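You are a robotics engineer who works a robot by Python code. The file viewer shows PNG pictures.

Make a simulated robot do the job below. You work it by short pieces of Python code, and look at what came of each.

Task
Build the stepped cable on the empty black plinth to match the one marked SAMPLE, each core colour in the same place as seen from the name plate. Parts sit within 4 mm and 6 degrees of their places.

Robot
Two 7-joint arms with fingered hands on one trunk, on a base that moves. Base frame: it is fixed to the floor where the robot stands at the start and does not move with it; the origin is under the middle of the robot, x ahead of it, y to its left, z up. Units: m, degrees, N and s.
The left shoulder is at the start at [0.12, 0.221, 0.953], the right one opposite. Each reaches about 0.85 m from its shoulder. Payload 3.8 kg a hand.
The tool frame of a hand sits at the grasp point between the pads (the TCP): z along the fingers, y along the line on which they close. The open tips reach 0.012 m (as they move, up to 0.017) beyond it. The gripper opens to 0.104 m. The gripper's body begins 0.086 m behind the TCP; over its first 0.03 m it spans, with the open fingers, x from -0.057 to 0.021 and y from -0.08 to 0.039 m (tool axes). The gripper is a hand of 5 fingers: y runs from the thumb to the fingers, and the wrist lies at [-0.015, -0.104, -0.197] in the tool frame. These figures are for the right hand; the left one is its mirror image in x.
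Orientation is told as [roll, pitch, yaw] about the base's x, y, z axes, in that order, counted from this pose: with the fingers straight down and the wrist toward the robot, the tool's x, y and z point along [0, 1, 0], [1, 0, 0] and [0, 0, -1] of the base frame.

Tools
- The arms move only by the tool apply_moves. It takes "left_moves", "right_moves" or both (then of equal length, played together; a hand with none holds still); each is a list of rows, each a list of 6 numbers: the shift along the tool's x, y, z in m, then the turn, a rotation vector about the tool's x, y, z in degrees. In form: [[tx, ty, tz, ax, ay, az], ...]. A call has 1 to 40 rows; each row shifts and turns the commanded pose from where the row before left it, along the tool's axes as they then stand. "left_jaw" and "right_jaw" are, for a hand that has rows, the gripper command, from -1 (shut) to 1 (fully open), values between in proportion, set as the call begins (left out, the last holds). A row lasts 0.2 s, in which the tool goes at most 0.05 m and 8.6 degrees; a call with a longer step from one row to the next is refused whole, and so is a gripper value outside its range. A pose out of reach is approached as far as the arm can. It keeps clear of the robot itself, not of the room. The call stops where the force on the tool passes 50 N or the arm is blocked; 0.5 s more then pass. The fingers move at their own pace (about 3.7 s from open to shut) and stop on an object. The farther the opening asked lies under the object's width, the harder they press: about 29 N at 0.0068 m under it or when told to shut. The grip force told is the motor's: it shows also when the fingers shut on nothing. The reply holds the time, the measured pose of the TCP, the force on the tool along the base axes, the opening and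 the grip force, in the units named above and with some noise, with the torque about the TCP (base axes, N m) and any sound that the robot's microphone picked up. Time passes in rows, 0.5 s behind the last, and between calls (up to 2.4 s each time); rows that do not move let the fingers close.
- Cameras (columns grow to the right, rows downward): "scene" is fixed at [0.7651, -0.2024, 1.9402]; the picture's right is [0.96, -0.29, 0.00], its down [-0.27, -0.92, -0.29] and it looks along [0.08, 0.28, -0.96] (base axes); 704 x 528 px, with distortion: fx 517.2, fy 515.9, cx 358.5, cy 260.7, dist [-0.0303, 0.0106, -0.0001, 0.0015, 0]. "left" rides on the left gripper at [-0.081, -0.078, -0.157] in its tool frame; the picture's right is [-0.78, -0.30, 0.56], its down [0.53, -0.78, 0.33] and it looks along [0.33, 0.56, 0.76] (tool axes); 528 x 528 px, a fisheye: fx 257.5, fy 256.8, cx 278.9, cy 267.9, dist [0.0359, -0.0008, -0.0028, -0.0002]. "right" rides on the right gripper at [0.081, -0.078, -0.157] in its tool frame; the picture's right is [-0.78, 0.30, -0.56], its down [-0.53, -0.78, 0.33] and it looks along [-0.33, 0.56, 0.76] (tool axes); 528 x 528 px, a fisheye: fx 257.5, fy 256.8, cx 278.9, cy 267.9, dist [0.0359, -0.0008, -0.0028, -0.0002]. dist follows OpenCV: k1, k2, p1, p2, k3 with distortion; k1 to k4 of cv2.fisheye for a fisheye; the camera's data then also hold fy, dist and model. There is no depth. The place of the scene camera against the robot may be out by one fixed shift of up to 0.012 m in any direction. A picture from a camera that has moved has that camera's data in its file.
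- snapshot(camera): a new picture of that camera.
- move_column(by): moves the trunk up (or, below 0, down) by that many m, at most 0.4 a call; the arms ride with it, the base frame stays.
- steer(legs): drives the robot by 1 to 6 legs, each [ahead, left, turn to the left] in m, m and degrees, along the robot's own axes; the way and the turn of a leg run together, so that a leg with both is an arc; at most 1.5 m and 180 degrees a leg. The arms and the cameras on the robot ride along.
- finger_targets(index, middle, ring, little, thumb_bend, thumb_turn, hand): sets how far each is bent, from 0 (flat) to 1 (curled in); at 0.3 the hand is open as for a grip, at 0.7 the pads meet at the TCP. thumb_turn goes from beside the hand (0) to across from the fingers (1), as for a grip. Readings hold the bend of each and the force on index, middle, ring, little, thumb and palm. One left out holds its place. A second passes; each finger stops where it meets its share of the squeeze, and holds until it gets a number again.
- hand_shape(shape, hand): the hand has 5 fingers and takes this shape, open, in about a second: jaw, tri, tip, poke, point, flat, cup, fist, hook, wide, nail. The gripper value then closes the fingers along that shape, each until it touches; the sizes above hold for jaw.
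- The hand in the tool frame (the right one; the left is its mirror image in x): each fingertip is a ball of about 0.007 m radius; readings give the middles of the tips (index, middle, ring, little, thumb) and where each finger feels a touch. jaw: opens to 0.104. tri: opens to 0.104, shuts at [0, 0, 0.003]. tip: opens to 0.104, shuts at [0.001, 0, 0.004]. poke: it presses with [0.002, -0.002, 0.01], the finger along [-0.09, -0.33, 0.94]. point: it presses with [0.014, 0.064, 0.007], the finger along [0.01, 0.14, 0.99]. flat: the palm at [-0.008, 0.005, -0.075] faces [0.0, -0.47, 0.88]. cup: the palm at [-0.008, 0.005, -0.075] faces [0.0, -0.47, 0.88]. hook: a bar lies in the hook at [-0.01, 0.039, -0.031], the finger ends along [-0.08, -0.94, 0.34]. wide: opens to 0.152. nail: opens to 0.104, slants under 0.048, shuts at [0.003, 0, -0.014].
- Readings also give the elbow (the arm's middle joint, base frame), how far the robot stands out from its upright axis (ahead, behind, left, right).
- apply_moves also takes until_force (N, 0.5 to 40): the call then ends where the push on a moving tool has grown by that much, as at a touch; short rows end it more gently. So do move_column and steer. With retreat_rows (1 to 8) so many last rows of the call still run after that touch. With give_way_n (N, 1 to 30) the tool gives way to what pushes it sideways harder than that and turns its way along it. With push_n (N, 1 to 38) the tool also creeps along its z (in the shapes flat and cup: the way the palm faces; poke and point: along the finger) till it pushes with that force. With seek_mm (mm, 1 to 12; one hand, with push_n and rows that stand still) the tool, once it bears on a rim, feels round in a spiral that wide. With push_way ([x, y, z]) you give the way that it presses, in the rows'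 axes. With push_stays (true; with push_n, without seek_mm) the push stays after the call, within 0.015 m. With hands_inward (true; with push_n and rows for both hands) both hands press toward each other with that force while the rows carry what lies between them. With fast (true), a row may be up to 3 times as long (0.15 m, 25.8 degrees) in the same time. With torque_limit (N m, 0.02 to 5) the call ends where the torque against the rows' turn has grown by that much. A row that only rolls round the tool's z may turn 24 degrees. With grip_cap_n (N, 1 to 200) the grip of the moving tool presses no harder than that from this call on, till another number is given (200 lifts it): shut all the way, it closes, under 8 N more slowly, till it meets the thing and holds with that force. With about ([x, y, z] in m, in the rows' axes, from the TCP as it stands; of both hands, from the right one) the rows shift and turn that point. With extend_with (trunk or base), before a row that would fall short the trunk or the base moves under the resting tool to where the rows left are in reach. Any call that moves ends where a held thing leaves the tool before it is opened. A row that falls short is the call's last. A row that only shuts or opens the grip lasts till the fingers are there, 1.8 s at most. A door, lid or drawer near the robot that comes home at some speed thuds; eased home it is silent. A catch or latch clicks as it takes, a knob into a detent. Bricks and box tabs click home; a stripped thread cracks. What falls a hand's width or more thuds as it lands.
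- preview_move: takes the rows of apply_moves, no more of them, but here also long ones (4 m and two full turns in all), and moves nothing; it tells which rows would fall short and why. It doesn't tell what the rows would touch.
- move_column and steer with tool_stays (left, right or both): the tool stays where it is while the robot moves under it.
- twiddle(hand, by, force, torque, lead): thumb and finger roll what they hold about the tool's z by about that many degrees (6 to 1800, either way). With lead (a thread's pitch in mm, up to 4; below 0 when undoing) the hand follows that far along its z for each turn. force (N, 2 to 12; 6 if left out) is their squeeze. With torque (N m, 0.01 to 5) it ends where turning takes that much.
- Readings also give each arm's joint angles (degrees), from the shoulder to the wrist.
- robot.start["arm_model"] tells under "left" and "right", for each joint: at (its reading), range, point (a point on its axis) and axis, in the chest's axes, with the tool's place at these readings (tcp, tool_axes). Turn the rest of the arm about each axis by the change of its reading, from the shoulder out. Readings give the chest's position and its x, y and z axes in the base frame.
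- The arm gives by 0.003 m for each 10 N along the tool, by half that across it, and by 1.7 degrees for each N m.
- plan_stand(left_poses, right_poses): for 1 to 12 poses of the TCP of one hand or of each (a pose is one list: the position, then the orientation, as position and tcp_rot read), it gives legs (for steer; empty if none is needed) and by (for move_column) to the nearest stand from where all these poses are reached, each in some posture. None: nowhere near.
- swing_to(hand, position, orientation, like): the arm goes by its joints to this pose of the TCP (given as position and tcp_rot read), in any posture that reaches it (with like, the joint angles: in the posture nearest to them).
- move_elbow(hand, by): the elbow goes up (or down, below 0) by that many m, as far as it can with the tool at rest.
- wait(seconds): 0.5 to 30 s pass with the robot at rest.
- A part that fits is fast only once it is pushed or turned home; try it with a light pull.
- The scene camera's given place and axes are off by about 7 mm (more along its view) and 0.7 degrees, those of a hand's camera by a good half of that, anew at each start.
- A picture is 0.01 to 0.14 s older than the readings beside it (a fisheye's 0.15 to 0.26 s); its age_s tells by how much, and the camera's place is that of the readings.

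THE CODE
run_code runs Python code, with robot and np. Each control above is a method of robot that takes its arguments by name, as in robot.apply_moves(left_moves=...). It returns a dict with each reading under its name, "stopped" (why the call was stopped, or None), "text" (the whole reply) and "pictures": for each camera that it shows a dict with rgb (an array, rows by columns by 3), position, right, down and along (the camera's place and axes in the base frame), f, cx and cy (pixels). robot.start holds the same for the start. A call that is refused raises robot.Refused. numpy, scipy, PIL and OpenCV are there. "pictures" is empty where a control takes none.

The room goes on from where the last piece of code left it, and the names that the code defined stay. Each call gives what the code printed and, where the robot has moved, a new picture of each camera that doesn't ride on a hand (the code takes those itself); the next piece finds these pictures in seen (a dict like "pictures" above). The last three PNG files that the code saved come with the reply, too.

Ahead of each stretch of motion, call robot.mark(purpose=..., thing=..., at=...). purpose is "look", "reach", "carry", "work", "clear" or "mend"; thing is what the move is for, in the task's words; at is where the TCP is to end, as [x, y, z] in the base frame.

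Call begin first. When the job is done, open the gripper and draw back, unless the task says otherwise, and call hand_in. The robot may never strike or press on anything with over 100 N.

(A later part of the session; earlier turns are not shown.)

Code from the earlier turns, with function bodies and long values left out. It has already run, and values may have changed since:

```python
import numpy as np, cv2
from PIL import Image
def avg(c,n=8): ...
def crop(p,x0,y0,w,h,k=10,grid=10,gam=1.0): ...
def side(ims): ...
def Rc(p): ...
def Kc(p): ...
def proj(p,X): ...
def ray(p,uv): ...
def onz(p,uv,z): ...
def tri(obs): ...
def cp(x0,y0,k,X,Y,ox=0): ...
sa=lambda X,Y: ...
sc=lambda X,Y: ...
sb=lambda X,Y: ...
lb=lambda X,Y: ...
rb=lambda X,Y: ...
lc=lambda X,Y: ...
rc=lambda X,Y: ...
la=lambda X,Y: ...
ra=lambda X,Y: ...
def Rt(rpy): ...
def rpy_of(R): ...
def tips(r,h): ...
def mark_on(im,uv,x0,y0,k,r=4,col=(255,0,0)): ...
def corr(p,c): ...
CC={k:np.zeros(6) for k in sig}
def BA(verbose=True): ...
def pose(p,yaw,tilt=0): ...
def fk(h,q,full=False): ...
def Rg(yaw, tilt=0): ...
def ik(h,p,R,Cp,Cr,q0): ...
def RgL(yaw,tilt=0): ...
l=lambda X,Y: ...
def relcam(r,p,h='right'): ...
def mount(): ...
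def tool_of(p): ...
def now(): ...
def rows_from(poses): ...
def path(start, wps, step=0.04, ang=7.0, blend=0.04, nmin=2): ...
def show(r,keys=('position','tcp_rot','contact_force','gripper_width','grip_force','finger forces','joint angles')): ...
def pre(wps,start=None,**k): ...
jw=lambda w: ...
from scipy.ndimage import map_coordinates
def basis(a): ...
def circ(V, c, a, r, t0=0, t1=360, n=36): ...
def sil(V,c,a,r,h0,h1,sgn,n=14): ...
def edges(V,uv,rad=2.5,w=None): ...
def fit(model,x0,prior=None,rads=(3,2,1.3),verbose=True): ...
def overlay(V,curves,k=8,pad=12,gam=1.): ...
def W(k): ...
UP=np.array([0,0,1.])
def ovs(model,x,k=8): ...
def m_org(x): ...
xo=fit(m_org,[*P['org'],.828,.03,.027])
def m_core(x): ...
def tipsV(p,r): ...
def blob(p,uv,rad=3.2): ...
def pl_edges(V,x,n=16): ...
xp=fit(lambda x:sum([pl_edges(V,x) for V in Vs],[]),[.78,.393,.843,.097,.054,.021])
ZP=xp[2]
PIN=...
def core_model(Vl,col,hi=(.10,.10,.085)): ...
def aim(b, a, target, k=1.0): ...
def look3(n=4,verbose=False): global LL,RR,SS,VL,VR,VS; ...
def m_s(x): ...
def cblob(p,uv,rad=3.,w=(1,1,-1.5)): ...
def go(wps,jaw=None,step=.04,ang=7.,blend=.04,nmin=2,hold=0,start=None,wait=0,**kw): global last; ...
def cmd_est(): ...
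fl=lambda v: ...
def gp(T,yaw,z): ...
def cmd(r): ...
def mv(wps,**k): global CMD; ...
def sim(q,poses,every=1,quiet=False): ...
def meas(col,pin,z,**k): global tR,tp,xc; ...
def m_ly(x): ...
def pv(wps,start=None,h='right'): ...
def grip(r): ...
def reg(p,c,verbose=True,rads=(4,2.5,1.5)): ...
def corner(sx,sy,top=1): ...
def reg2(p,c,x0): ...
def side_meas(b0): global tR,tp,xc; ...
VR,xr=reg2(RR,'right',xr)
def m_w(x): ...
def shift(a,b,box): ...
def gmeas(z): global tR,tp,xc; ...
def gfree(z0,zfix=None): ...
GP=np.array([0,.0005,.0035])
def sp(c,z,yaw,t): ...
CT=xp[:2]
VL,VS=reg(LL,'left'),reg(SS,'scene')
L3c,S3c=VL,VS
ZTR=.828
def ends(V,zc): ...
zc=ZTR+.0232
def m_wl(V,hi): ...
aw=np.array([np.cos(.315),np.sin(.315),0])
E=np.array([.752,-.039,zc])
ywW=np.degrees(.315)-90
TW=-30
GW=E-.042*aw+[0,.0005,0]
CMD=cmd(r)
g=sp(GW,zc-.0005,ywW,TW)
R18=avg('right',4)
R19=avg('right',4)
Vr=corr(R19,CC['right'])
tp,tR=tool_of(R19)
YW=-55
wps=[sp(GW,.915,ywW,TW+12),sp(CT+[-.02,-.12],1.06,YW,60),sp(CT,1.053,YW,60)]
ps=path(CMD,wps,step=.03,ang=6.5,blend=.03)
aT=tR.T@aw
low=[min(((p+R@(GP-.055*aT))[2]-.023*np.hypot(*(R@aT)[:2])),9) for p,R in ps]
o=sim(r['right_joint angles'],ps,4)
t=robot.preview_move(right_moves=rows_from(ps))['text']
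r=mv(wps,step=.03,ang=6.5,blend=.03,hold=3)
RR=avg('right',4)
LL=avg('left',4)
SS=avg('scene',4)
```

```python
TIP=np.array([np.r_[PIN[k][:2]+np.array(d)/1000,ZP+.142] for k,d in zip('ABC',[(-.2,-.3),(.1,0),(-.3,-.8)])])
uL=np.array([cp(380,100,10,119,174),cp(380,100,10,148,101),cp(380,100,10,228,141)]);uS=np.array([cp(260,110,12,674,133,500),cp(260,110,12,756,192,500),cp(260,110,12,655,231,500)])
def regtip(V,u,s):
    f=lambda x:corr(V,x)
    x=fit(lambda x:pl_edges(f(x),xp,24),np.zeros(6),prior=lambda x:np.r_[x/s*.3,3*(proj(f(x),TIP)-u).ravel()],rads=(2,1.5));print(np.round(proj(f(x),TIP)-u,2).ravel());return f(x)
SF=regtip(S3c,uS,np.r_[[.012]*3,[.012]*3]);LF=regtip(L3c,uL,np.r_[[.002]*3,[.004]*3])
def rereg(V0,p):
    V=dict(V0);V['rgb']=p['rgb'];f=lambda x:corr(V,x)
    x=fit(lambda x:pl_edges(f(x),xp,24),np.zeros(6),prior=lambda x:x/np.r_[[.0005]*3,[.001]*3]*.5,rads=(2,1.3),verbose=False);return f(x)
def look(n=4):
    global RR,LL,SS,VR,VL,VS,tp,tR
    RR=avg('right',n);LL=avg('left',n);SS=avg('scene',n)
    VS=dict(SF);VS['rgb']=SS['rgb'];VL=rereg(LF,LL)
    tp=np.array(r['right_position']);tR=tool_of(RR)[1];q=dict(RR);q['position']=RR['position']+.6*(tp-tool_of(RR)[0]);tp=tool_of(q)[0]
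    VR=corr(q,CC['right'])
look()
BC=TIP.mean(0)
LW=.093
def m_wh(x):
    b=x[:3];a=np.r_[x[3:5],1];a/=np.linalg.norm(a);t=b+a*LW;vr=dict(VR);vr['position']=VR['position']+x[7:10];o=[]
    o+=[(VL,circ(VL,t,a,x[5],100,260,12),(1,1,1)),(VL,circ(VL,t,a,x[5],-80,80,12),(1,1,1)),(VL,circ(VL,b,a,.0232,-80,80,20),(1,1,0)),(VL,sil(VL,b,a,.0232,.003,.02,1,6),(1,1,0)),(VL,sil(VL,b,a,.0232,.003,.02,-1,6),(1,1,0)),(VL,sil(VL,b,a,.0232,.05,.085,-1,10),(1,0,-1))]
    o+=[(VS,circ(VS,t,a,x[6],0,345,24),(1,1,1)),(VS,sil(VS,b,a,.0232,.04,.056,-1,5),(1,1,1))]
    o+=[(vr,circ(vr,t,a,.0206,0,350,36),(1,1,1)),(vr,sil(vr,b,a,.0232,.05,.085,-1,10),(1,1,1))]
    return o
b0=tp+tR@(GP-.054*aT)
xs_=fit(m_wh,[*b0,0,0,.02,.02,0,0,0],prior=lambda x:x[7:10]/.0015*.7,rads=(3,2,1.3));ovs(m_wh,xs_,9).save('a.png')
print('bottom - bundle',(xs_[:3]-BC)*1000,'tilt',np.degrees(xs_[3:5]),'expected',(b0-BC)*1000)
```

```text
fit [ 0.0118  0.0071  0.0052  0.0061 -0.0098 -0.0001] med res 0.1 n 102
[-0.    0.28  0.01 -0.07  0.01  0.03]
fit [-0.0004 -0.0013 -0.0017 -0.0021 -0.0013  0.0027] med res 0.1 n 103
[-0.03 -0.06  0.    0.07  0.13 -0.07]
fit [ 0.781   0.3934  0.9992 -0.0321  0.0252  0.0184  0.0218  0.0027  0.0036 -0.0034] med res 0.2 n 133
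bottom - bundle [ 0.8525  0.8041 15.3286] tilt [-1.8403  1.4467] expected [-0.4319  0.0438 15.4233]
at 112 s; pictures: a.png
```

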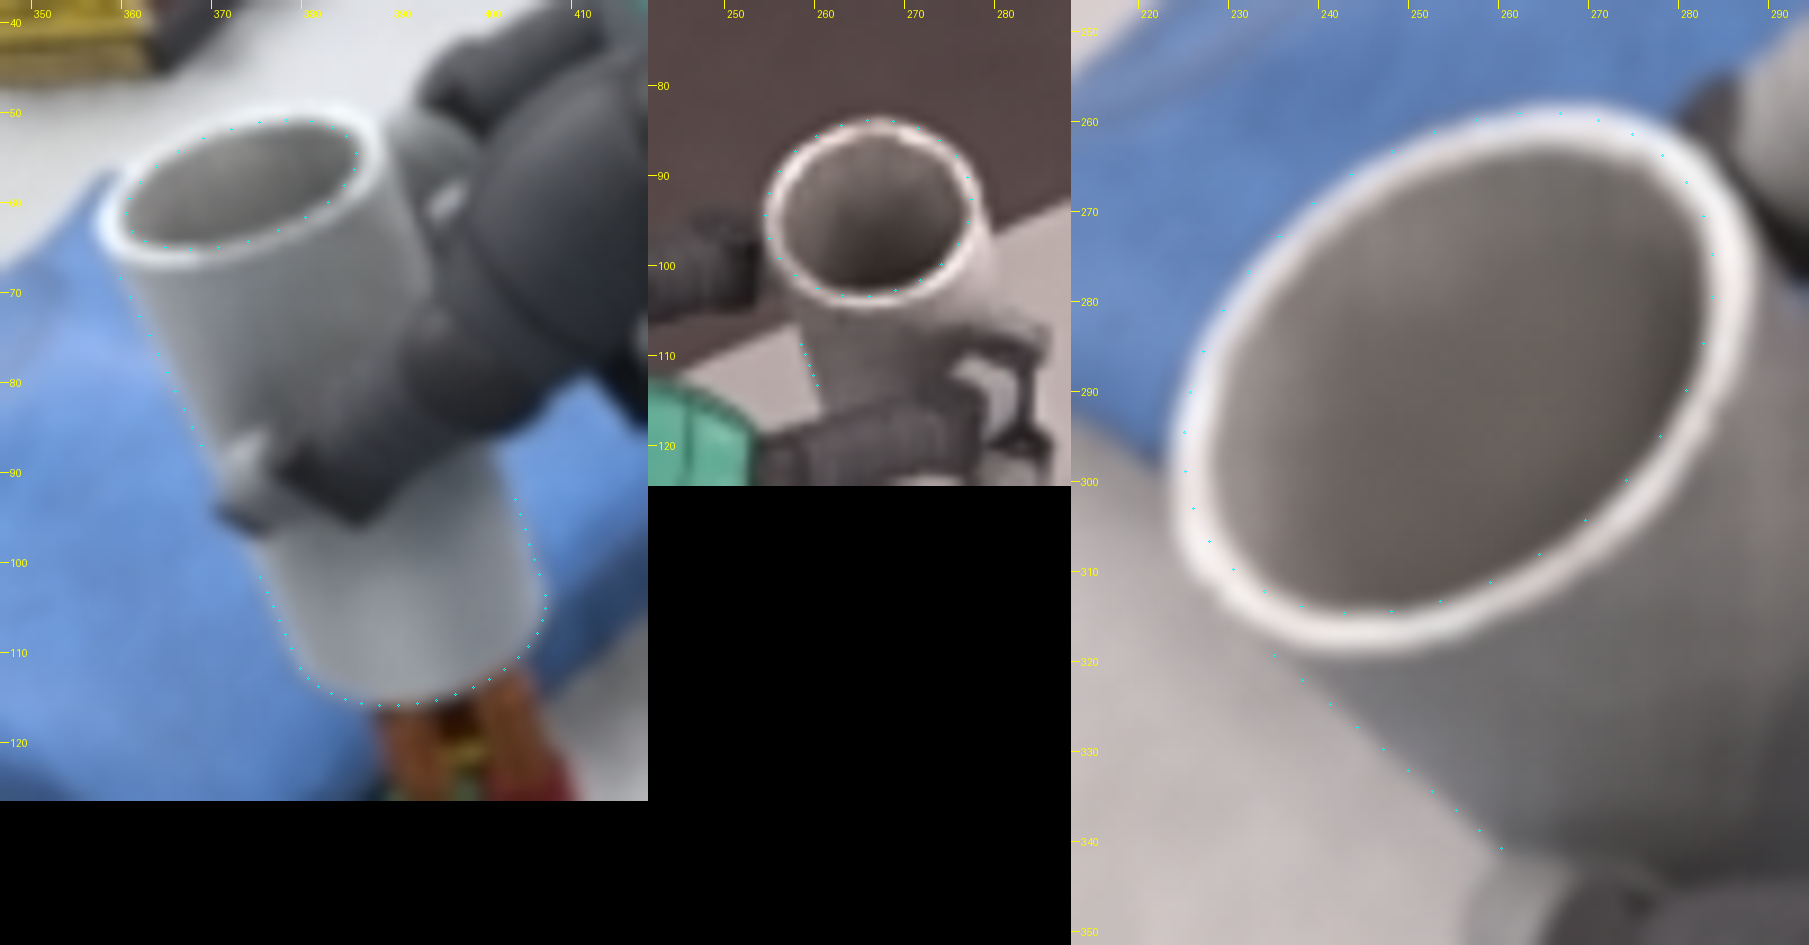

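```python
_edges=edges
from scipy.ndimage import gaussian_filter1d
def edges(V,uv,rad=2.5,w=None):
    if not isinstance(w,str):return _edges(V,uv,rad,w)
    T=np.gradient(uv,axis=0);T/=np.linalg.norm(T,axis=1)[:,None];N=np.c_[-T[:,1],T[:,0]]
    s=np.arange(-rad-5,rad+5.01,.1);G=uv[:,None,:]+s[None,:,None]*N[:,None,:]
    I=map_coordinates(((V['rgb']/255.)**2.2).mean(2),[G[...,1],G[...,0]],order=3)
    g=-gaussian_filter1d(I,float(w[5:])*10,axis=1,order=2)[:,50:-50]
    j=g.argmax(1);ok=(j>0)&(j<g.shape[1]-1)
    return uv+s[50:-50][j][:,None]*N,N,ok
def m_wh(x):
    b=x[:3];a=np.r_[x[3:5],1];a/=np.linalg.norm(a);t=b+a*x[6];vr=dict(VR);vr['position']=VR['position']+x[7:10];o=[]
    o+=[(VL,circ(VL,t,a,x[5],-110,110,22),'ridge1'),(VL,circ(VL,b,a,.0232,-80,80,20),(1,1,0)),(VL,sil(VL,b,a,.0232,.003,.02,1,6),(1,0,-1)),(VL,sil(VL,b,a,.0232,.003,.02,-1,6),(1,0,-1)),(VL,sil(VL,b,a,.0232,.05,.085,-1,10),(1,0,-1))]
    o+=[(VS,circ(VS,t,a,x[5],0,345,24),'ridge0.8'),(VS,sil(VS,b,a,.0232,.04,.056,-1,5),(1,1,1))]
    o+=[(vr,circ(vr,t,a,x[5],0,350,36),'ridge1.6'),(vr,sil(vr,b,a,.0232,.05,.085,-1,10),(1,1,1))]
    return o
prw=lambda x:np.r_[x[7:10]/.0015*.7,(x[6]-.093)/.001*.7]
xs_=fit(m_wh,[*b0,0,0,.022,.093,0,0,0],prior=prw,rads=(4,2,1.3));ovs(m_wh,xs_,9).save('a.png')
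print('bottom - bundle',(xs_[:3]-BC)*1000,'tilt',np.degrees(xs_[3:5]),'expected',(b0-BC)*1000)
def m_rim(x):return [(VR,circ(VR,x[:3],np.r_[x[3:5],1],xs_[5],0,355,72),'ridge1.6')]
x=fit(m_rim,[*(b0+[0,0,.093]),0,0],rads=(4,2));print(np.degrees(x[3:5]),(x[:3]-BC)*1000)
```

```text
fit [ 0.7801  0.3937  0.9993 -0.0093  0.012   0.0217  0.0921  0.0015  0.0029 -0.0001] med res 0.12 n 142
bottom - bundle [ 0.0278  1.1258 15.4153] tilt [-0.5305  0.6901] expected [-0.4319  0.0438 15.4233]
fit [ 0.7775  0.3919  1.0918 -0.0059  0.0149] med res 0.11 n 72
[-0.3366  0.8513] [ -2.6404  -0.6619 107.9148]
at 112 s; pictures: a.png
```

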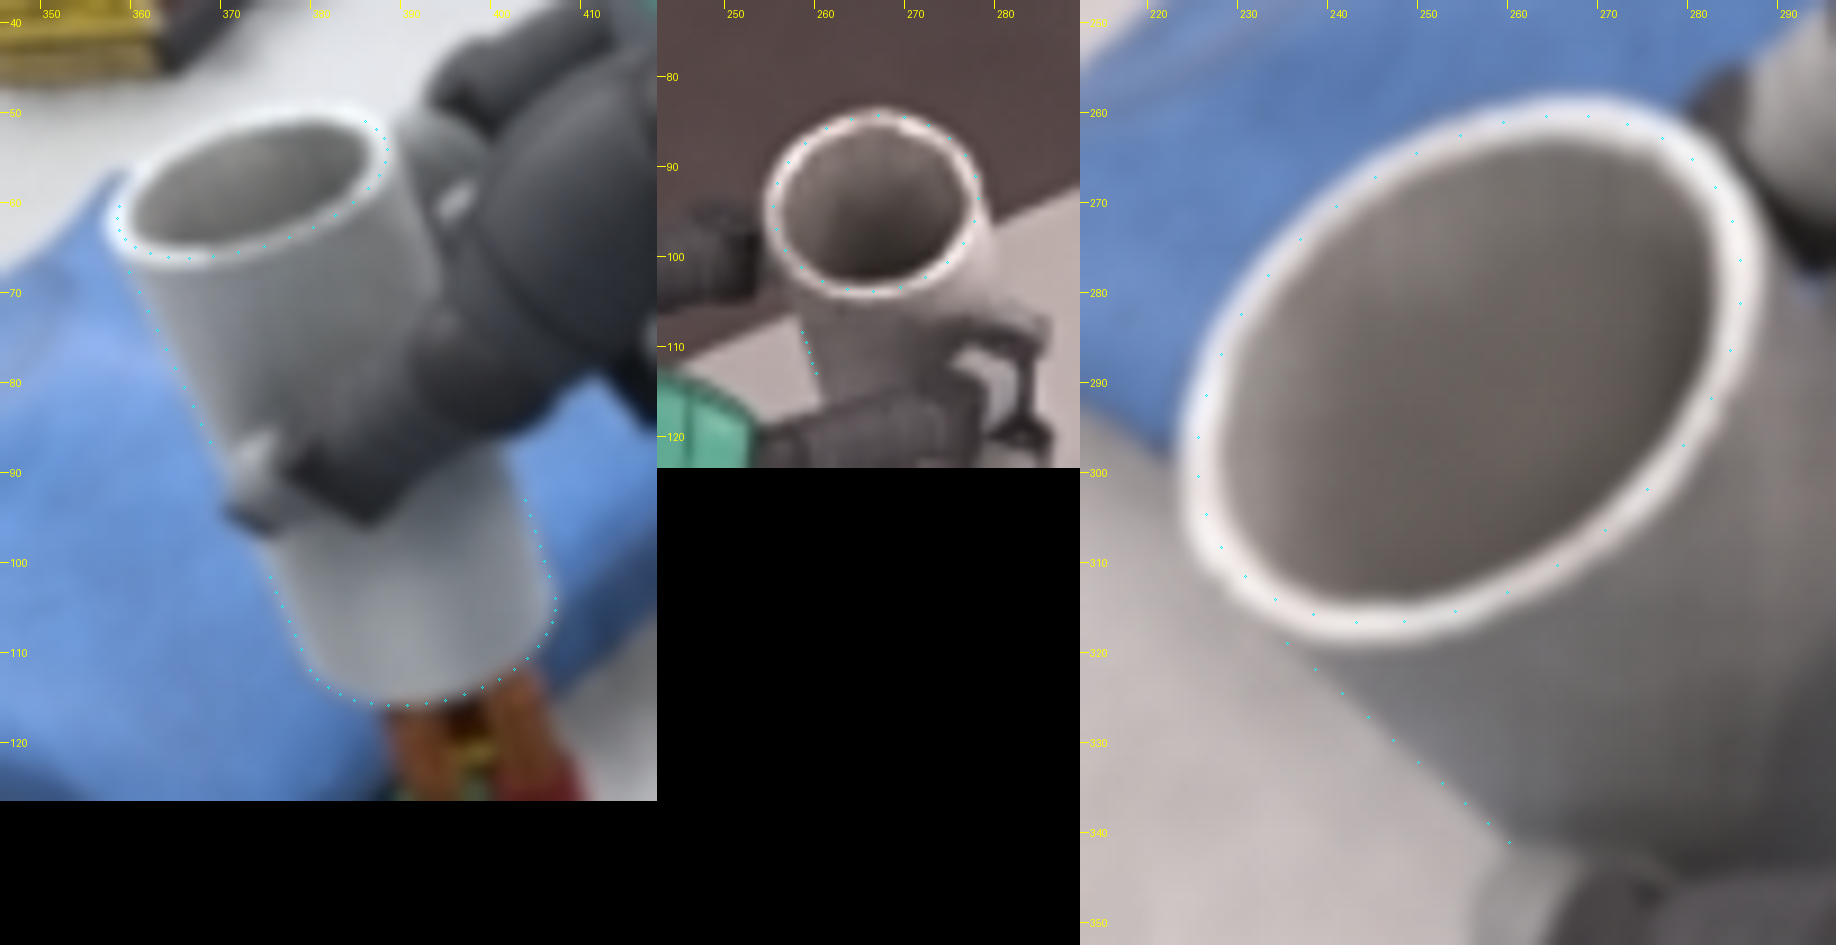

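```python
CMD=cmd(r)
tl=np.radians([-.45,.75])
w1=aim(xs_[:3],tl,BC+[0,0,.005]);w2=aim(xs_[:3],tl,BC+[0,0,-.014])
r=mv([w1,w2],step=.005,blend=.004,until_force=2,hold=2);grip(r)
def wmeas(z):
    global xs_
    look()
    xs_=fit(m_wh,[*BC[:2],z,0,0,.0217,.0925,*xs_[7:10]],prior=prw,rads=(4,2,1.3));ovs(m_wh,xs_,8).save('a.png')
    print('bottom - bundle',(xs_[:3]-BC)*1000,'tilt',np.degrees(xs_[3:5]))
    side([crop(LL,350,50,110,160,5,gam=.9),crop(SS,230,85,90,105,7,gam=.9)]).save('b.png')
wmeas(r['right_position'][2]-.056)
```

```text
t 114.2 stopped: None | position=[0.7776, 0.3903, 1.0259] tcp_rot=[59.8, 1.0, -55.1] contact_force=[-0.6, -0.3, -0.6] gripper_width=0.0387 grip_force=11.4 finger forces=[5.6, 5.8, 0.0, 0.0, 11.8, 0.0] joint angles=[144.3, 20.8, -94.9, 101.7, -125.9, 86.3, -20.7]
   tool [0.7772 0.3896 1.0253] [ 59.83   1.01 -55.11] err mm [-0.8 -0.3  0.1] rows 10 ['stops so far: 1']
  finger 0 tip [ 9.1 24.9  3.4] touch [ 8.  20.1  3.7]
  finger 1 tip [-8.6 25.8  2.6] touch [-9.3 20.8  3. ]
  finger 4 tip [ -0.1 -29.5   2.9] touch [ -0.3 -24.2   3.2]
  mean force [0.1, 0.25, -0.63] elbow [0.4912, 0.0557, 1.0997]
fit [ 0.7812  0.3948  0.9711 -0.0002 -0.0345  0.0216  0.0922  0.0023  0.0026  0.0003] med res 0.13 n 139
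bottom - bundle [  1.0973   2.2242 -12.7514] tilt [-0.0115 -1.9753]
at 114 s; pictures: scene, a.png, b.png
```

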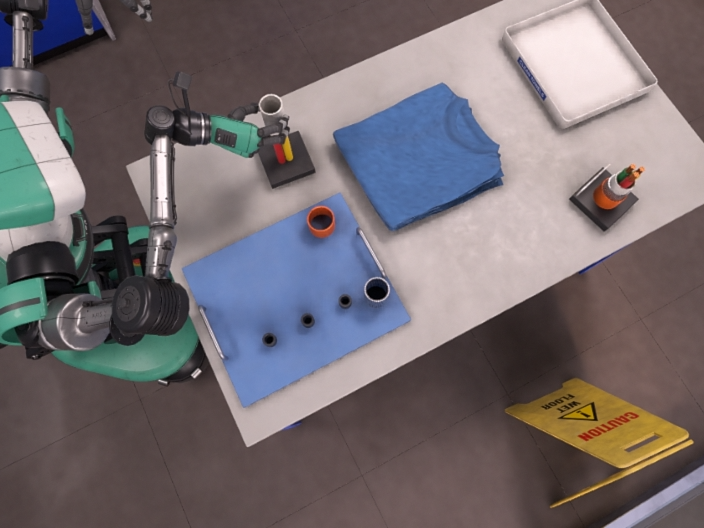

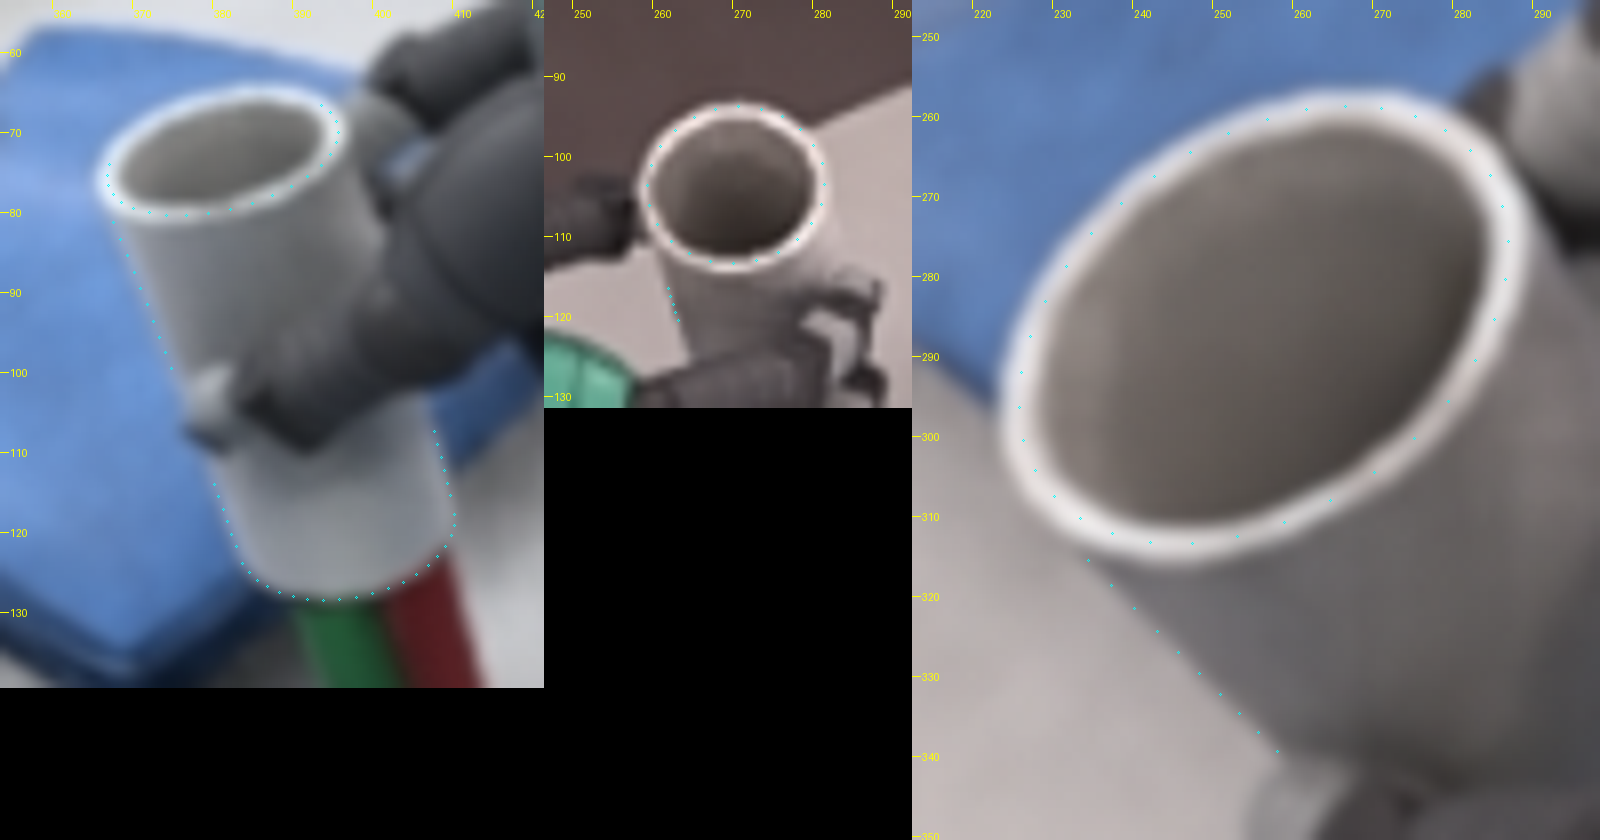

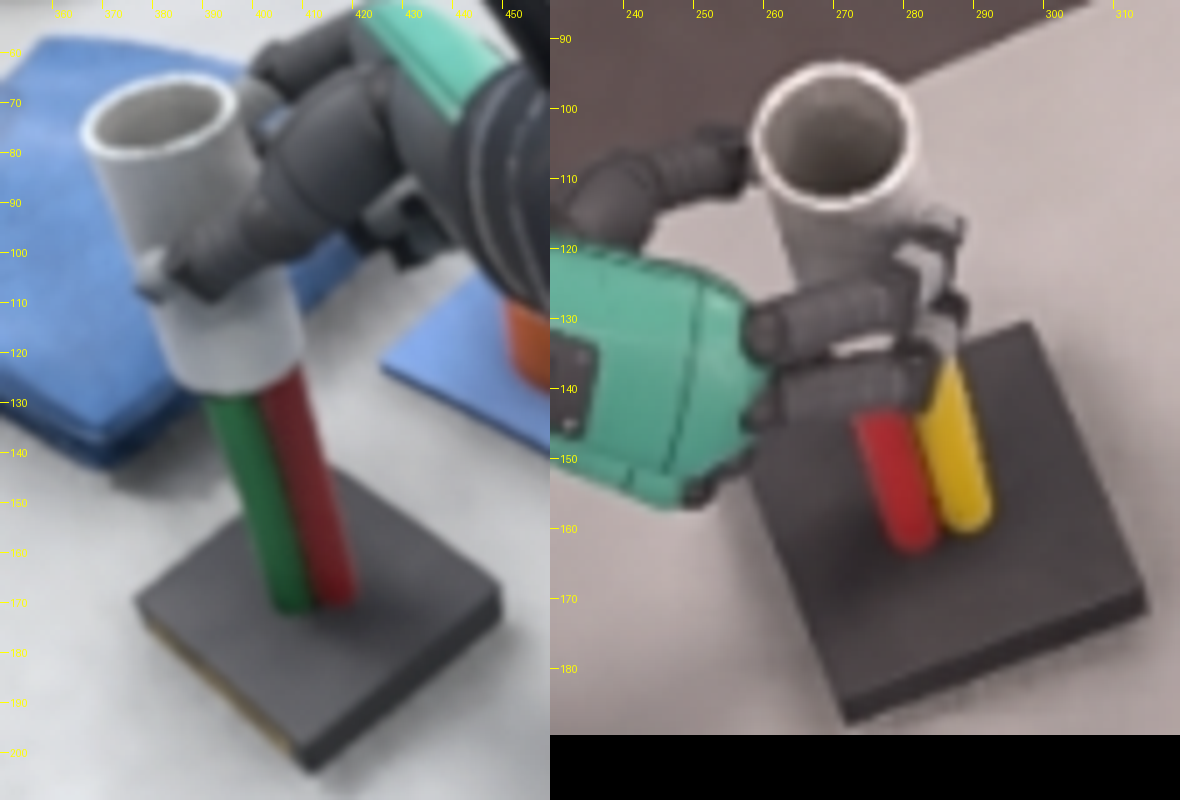

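```python
tl=np.radians([0,-1.7])
w1=aim(xs_[:3],tl,BC+[.0002,.0002,-.015]);w2=aim(xs_[:3],tl,BC+[.0002,.0002,-.034])
r=mv([w1,w2],step=.003,ang=1,blend=.001,until_force=2);grip(r)
wmeas(r['right_position'][2]-.055)
```

```text
t 116.9 stopped: None | position=[0.7769, 0.3884, 1.0044] tcp_rot=[59.1, -0.2, -55.0] contact_force=[-0.1, 0.2, -1.3] gripper_width=0.0386 grip_force=12.5 finger forces=[6.0, 5.5, 0.0, 0.1, 11.8, 0.0] joint angles=[143.1, 21.0, -96.6, 103.8, -127.9, 86.6, -19.3]
   tool [0.7766 0.3884 1.0033] [ 58.95  -0.16 -55.14] err mm [-0.5 -1.1 -0.7] rows 11 ['stops so far: 1']
  finger 0 tip [ 9.1 24.9  3.4] touch [ 8.5 20.5  3.4]
  finger 1 tip [-7.8 26.4  4.4] touch [-7.5 21.   4.4]
  finger 4 tip [  0.6 -29.1   2.1] touch [  0.9 -24.1   3.6]
  mean force None elbow [0.4914, 0.0547, 1.0907]
fit [ 0.7816  0.393   0.95   -0.0186 -0.0231  0.0217  0.0923  0.0008  0.0029  0.0014] med res 0.19 n 135
bottom - bundle [  1.4649   0.3786 -33.8928] tilt [-1.0651 -1.326 ]
at 117 s; pictures: scene, a.png, b.png
```

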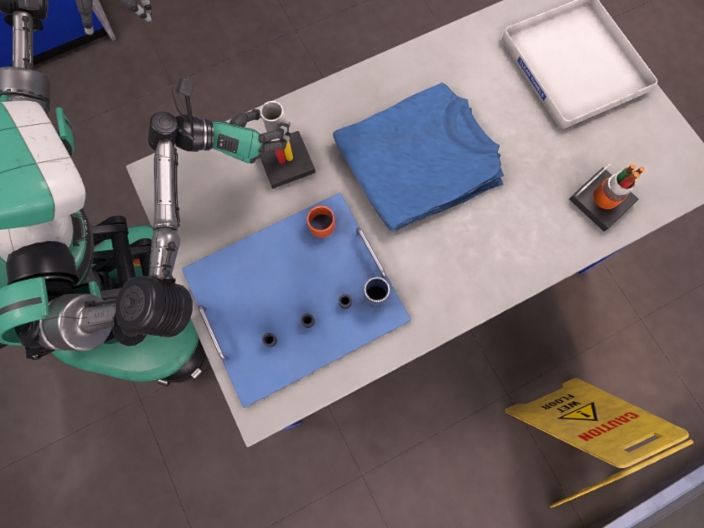

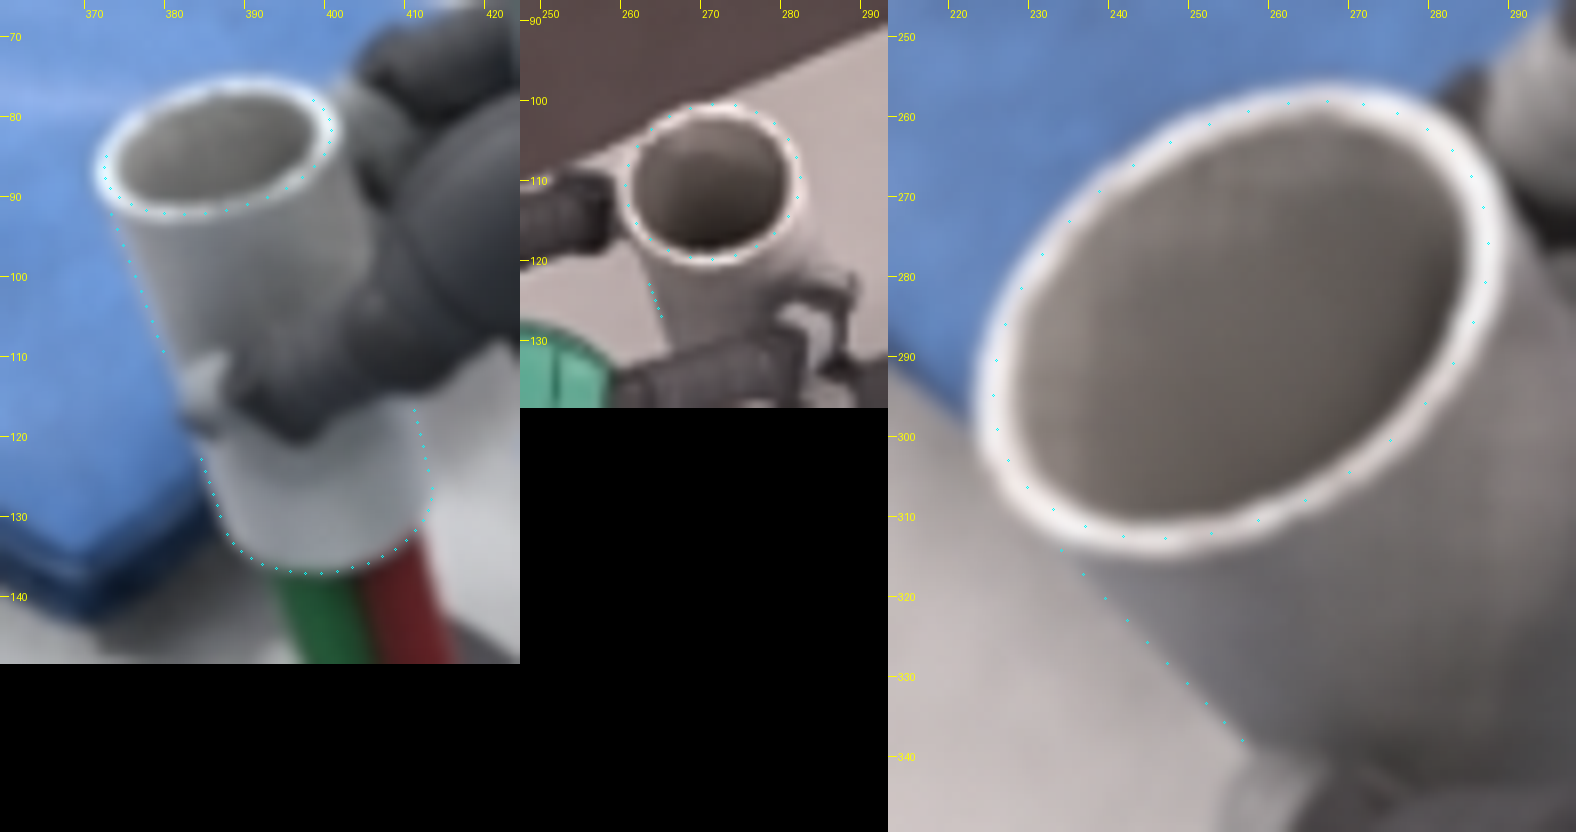

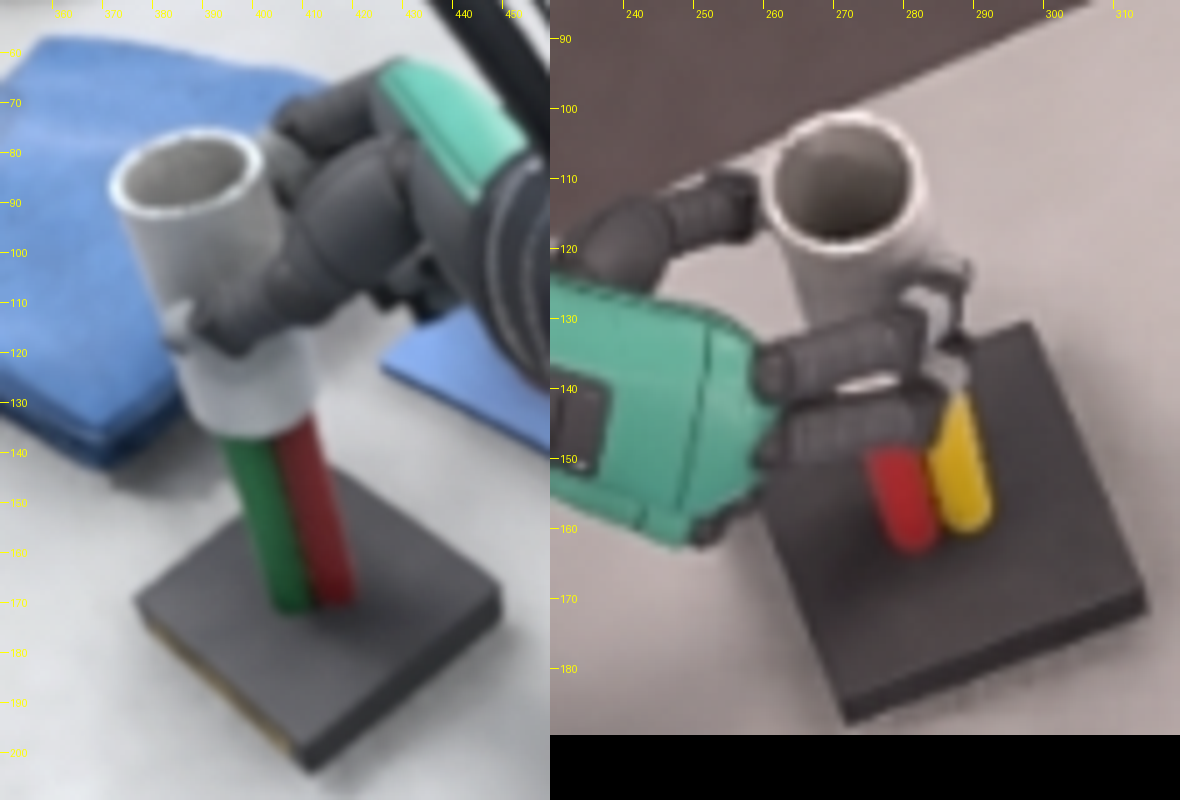

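```python
tl=np.radians([-.9,-1.1])
w1=aim(xs_[:3],tl,BC+[.0004,.0003,-.045]);w2=aim(xs_[:3],tl,np.r_[BC[:2]+[.0004,.0003],ZP-.003])
o=sim(r['right_joint angles'],path(CMD,[w1,w2],step=.02),3);assert o[:,9].min()>.96
z0=r['right_position'][2]-xs_[2]
r=mv([w1,w2],step=.005,ang=1,blend=.004,until_force=3);grip(r)
print('rim above plinth',r['right_position'][2]-z0-ZP)
wmeas(r['right_position'][2]-z0)
```

```text
0 [0.777 0.389 1.004] [ 59.  -1. -55.] [ 143.   21.  -97.  103. -128.   87.  -19.] elb [0.493 0.055 1.09 ] wr [0.622 0.369 1.07 ]
3 [0.777 0.39  0.967] [ 58.  -1. -55.] [ 141.   20.  -99.  105. -130.   87.  -17.] elb [0.5   0.057 1.079] wr [0.623 0.371 1.036]
6 [0.777 0.39  0.911] [ 58.  -1. -55.] [ 137.   20. -104.  108. -136.   86.  -11.] elb [0.51  0.059 1.058] wr [0.623 0.371 0.979]
8 [0.777 0.39  0.893] [ 58.  -1. -55.] [ 135.   19. -105.  108. -138.   86.   -9.] elb [0.513 0.06  1.051] wr [0.623 0.371 0.961]
t 122.4 stopped: stopped in row 25 (right hand): the force on the tool changed by as much as was asked; the commanded pose now lies on the row's line, as far along as the tool got | position=[0.7768, 0.3901, 0.8989] tcp_rot=[57.7, -0.8, -55.1] contact_force=[-0.4, -0.7, 0.4] gripper_width=0.0377 grip_force=12.5 finger forces=[5.6, 5.8, 0.0, 0.0, 11.5, 0.0] joint angles=[136.0, 19.8, -105.0, 108.5, -136.9, 85.5, -9.3]
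   tool [0.7769 0.3888 0.8999] [ 57.65  -0.72 -55.05] err mm [ 0.  -1.7  6.9] rows 25 ['stops so far: 1']
  finger 0 tip [ 9.1 24.9  3.4] touch [ 8.2 20.4  2. ]
  finger 1 tip [-8.8 26.1  4.2] touch [-8.9 20.5  4.3]
  finger 4 tip [  0.6 -29.1   2.1] touch [  1.5 -23.8   3.2]
  mean force None elbow [0.5113, 0.0579, 1.0562]
rim above plinth 0.0026071731130373754
fit [ 0.7808  0.3922  0.8443 -0.0038  0.0029  0.0223  0.0921  0.0011  0.0025  0.0008] med res 0.18 n 109
bottom - bundle [   0.7312   -0.3841 -139.5682] tilt [-0.2179  0.1678]
at 122 s; pictures: scene, a.png, b.png
```

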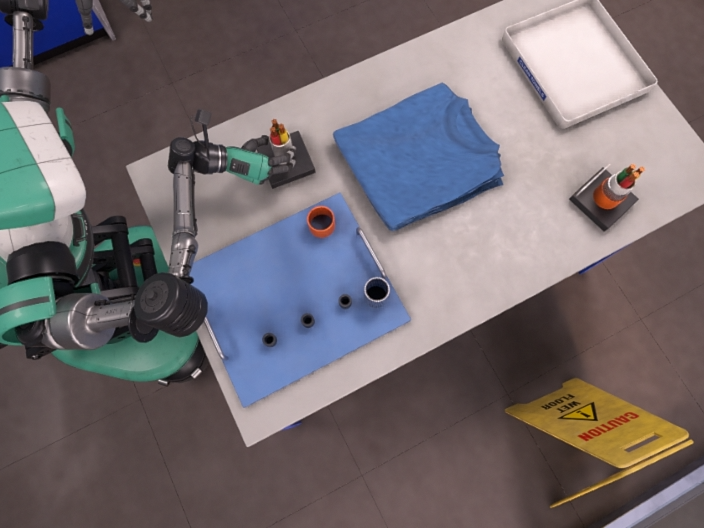

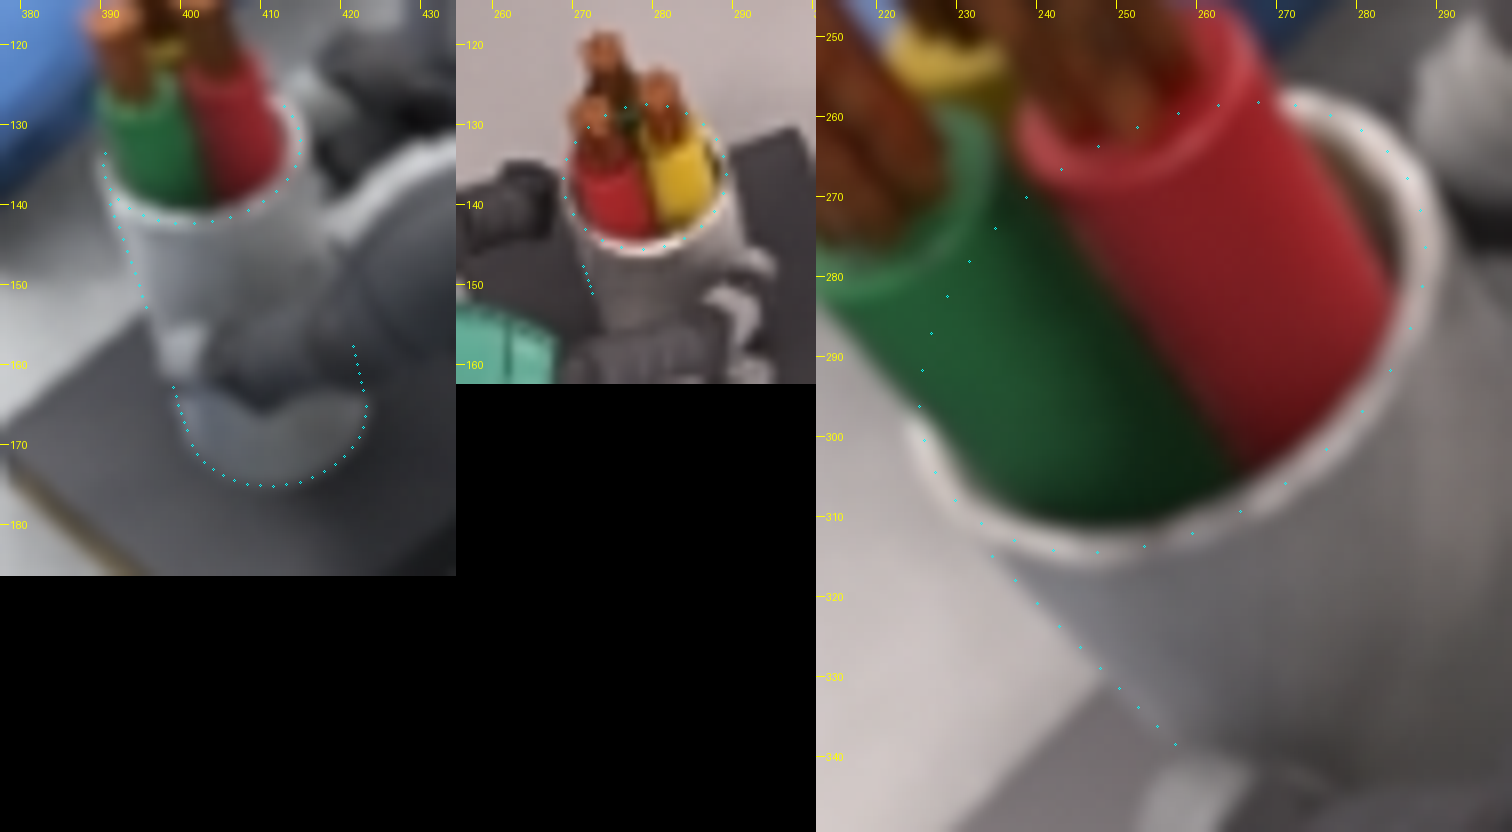

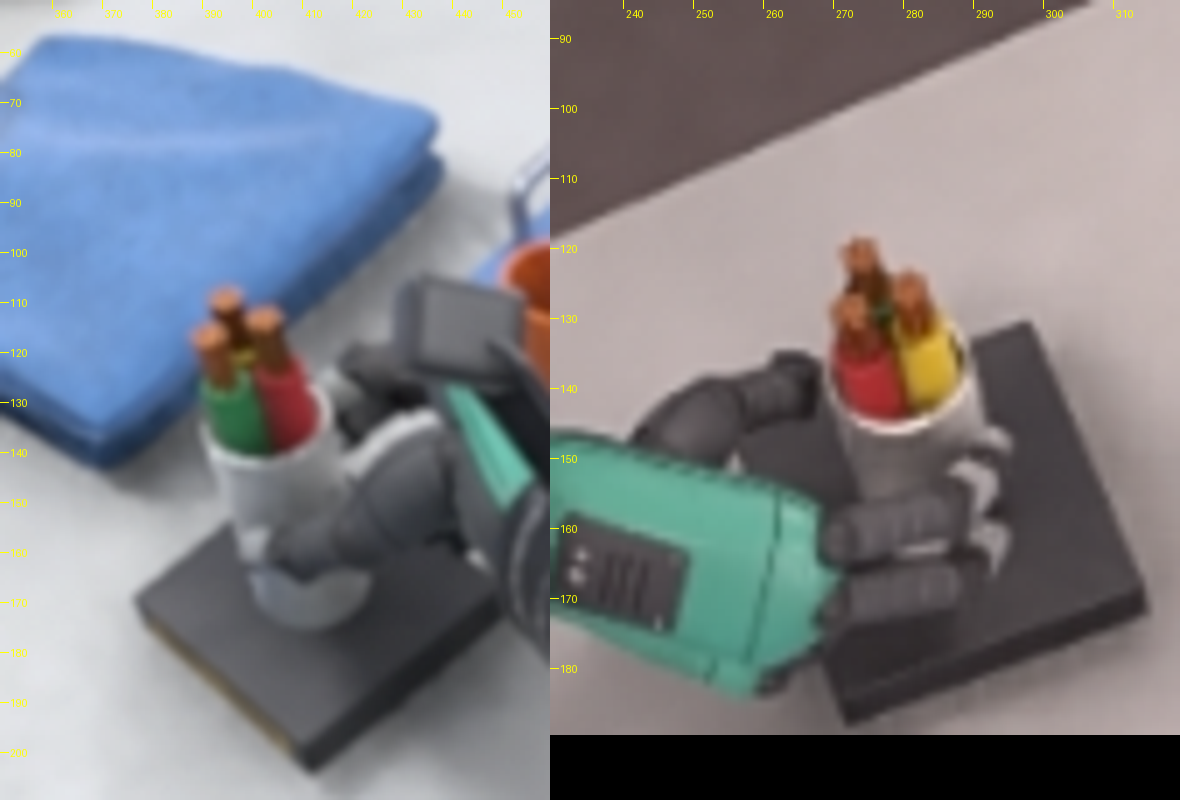

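```python
robot.mark(purpose='clear',thing='white sleeve',at=fl(CMD[0]+[-.05,-.035,.03]))
r=robot.apply_moves(right_moves=[[0]*6],right_jaw=jw(.074));show(r)
CMD=cmd(r);bk=-CMD[1][:,2]
Gy=np.array([.8827,.0131,.897]);YG=-45;TG=45
wps=[(CMD[0]+bk*.075,CMD[1]),sp([.76,.22],.985,-50,52),sp(Gy,.975,YG,TG),sp(Gy,.925,YG,TG)]
ps=path(CMD,wps,step=.035,blend=.02)
def near(ps,c,top,r):
    T=np.array(r['right_fingertips']);pts=np.vstack([T,T[[0,1]]+[0,.012,-.02],T[4]+[0,-.014,-.02],T[4]+[0,-.012,-.05]]);best=9
    for (p,R),(p2,R2) in zip(ps[:-1],ps[1:]):
        for s in np.linspace(0,1,5):
            X=(1-s)*(p+pts@R.T)+s*(p2+pts@R2.T);X=X[X[:,2]<top+.012]
            if len(X):best=min(best,np.hypot(*(X[:,:2]-c[:2]).T).min())
    return round(float(best),4)
print('nearest finger to cable, orange, grey',near(ps,BC,.984,r),near(ps,xo,.874,r),near(ps,Gy,.897,r))
o=sim(r['right_joint angles'],path(CMD,wps+[sp(Gy,.864,YG,TG)],step=.035,blend=.02),4)
t=pv(wps+[sp(Gy,.864,YG,TG)]);print(t)
assert t.startswith('every') and o[:,9].min()>.95 and near(ps,BC,.984,r)>.04 and r['right_gripper_width']>.07
robot.mark(purpose='reach',thing='grey wire sleeve',at=fl(sp(Gy,.864,YG,TG)[0]))
r=mv(wps,step=.035,blend=.02,hold=2);print(r['right_elbow'])
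look()
overlay(VR,[circ(VR,Gy,UP,.0255),circ(VR,np.r_[Gy[:2],ZTR],UP,.027,-90,90)],8,pad=25).save('a.png')
side([crop(LL,370,95,85,115,8,gam=.9),crop(SS,250,110,70,85,10,gam=.9)]).save('b.png')
LW_,SW_=VL,VS
```

```text
t 124.1 stopped: None | position=[0.7768, 0.3902, 0.8989] tcp_rot=[57.7, -0.8, -55.1] contact_force=[1.0, 0.0, 0.3] gripper_width=0.0756 grip_force=0.1 finger forces=[0.0, 0.1, 0.0, 0.1, 0.0, 0.0] joint angles=[136.0, 19.7, -105.0, 108.5, -136.9, 85.5, -9.3]
nearest finger to cable, orange, grey 0.0429 9.0 0.3312
0 [0.777 0.391 0.899] [ 58.  -1. -55.] [ 136.   19. -105.  108. -137.   85.   -9.] elb [0.512 0.061 1.055] wr [0.623 0.372 0.967]
4 [0.73  0.332 0.948] [ 57.  -1. -54.] [ 143.   34. -101.  123. -131.   88.  -14.] elb [ 0.474 -0.007  1.075] wr [0.578 0.311 1.018]
8 [0.764 0.207 0.986] [ 52.  -0. -50.] [ 147.   57. -101.  120. -122.   74.  -43.] elb [ 0.403 -0.098  1.05 ] wr [0.62  0.178 1.07 ]
12 [0.834 0.09  0.981] [ 48.  -0. -47.] [ 144.   64. -103.  102. -114.   60.  -70.] elb [ 0.383 -0.119  1.027] wr [0.695 0.058 1.073]
16 [0.881 0.012 0.933] [ 45.   0. -45.] [ 138.   64. -105.   87. -107.   48.  -88.] elb [ 0.391 -0.119  1.01 ] wr [ 0.746 -0.022  1.031]
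19 [0.881 0.012 0.866] [ 45.   0. -45.] [ 133.   65. -108.   90. -114.   42.  -81.] elb [ 0.388 -0.124  0.992] wr [ 0.746 -0.022  0.964]
every row is in reach
t 128.1 stopped: None | position=[0.878, 0.0129, 0.9284] tcp_rot=[45.2, 0.0, -45.1] contact_force=[-0.8, 0.9, -0.3] gripper_width=0.0756 grip_force=0.1 finger forces=[0.1, 0.0, 0.0, 0.0, 0.1, 0.0] joint angles=[136.4, 64.5, -103.7, 87.9, -108.0, 48.3, -87.0]
   tool [0.8781 0.0121 0.9284] [ 45.18   0.01 -45.02] err mm [-2.5  0.4  0.9] rows 19 ['stops so far: 1']
[0.3871, -0.1214, 1.0077]
at 128 s; pictures: scene, a.png, b.png
```

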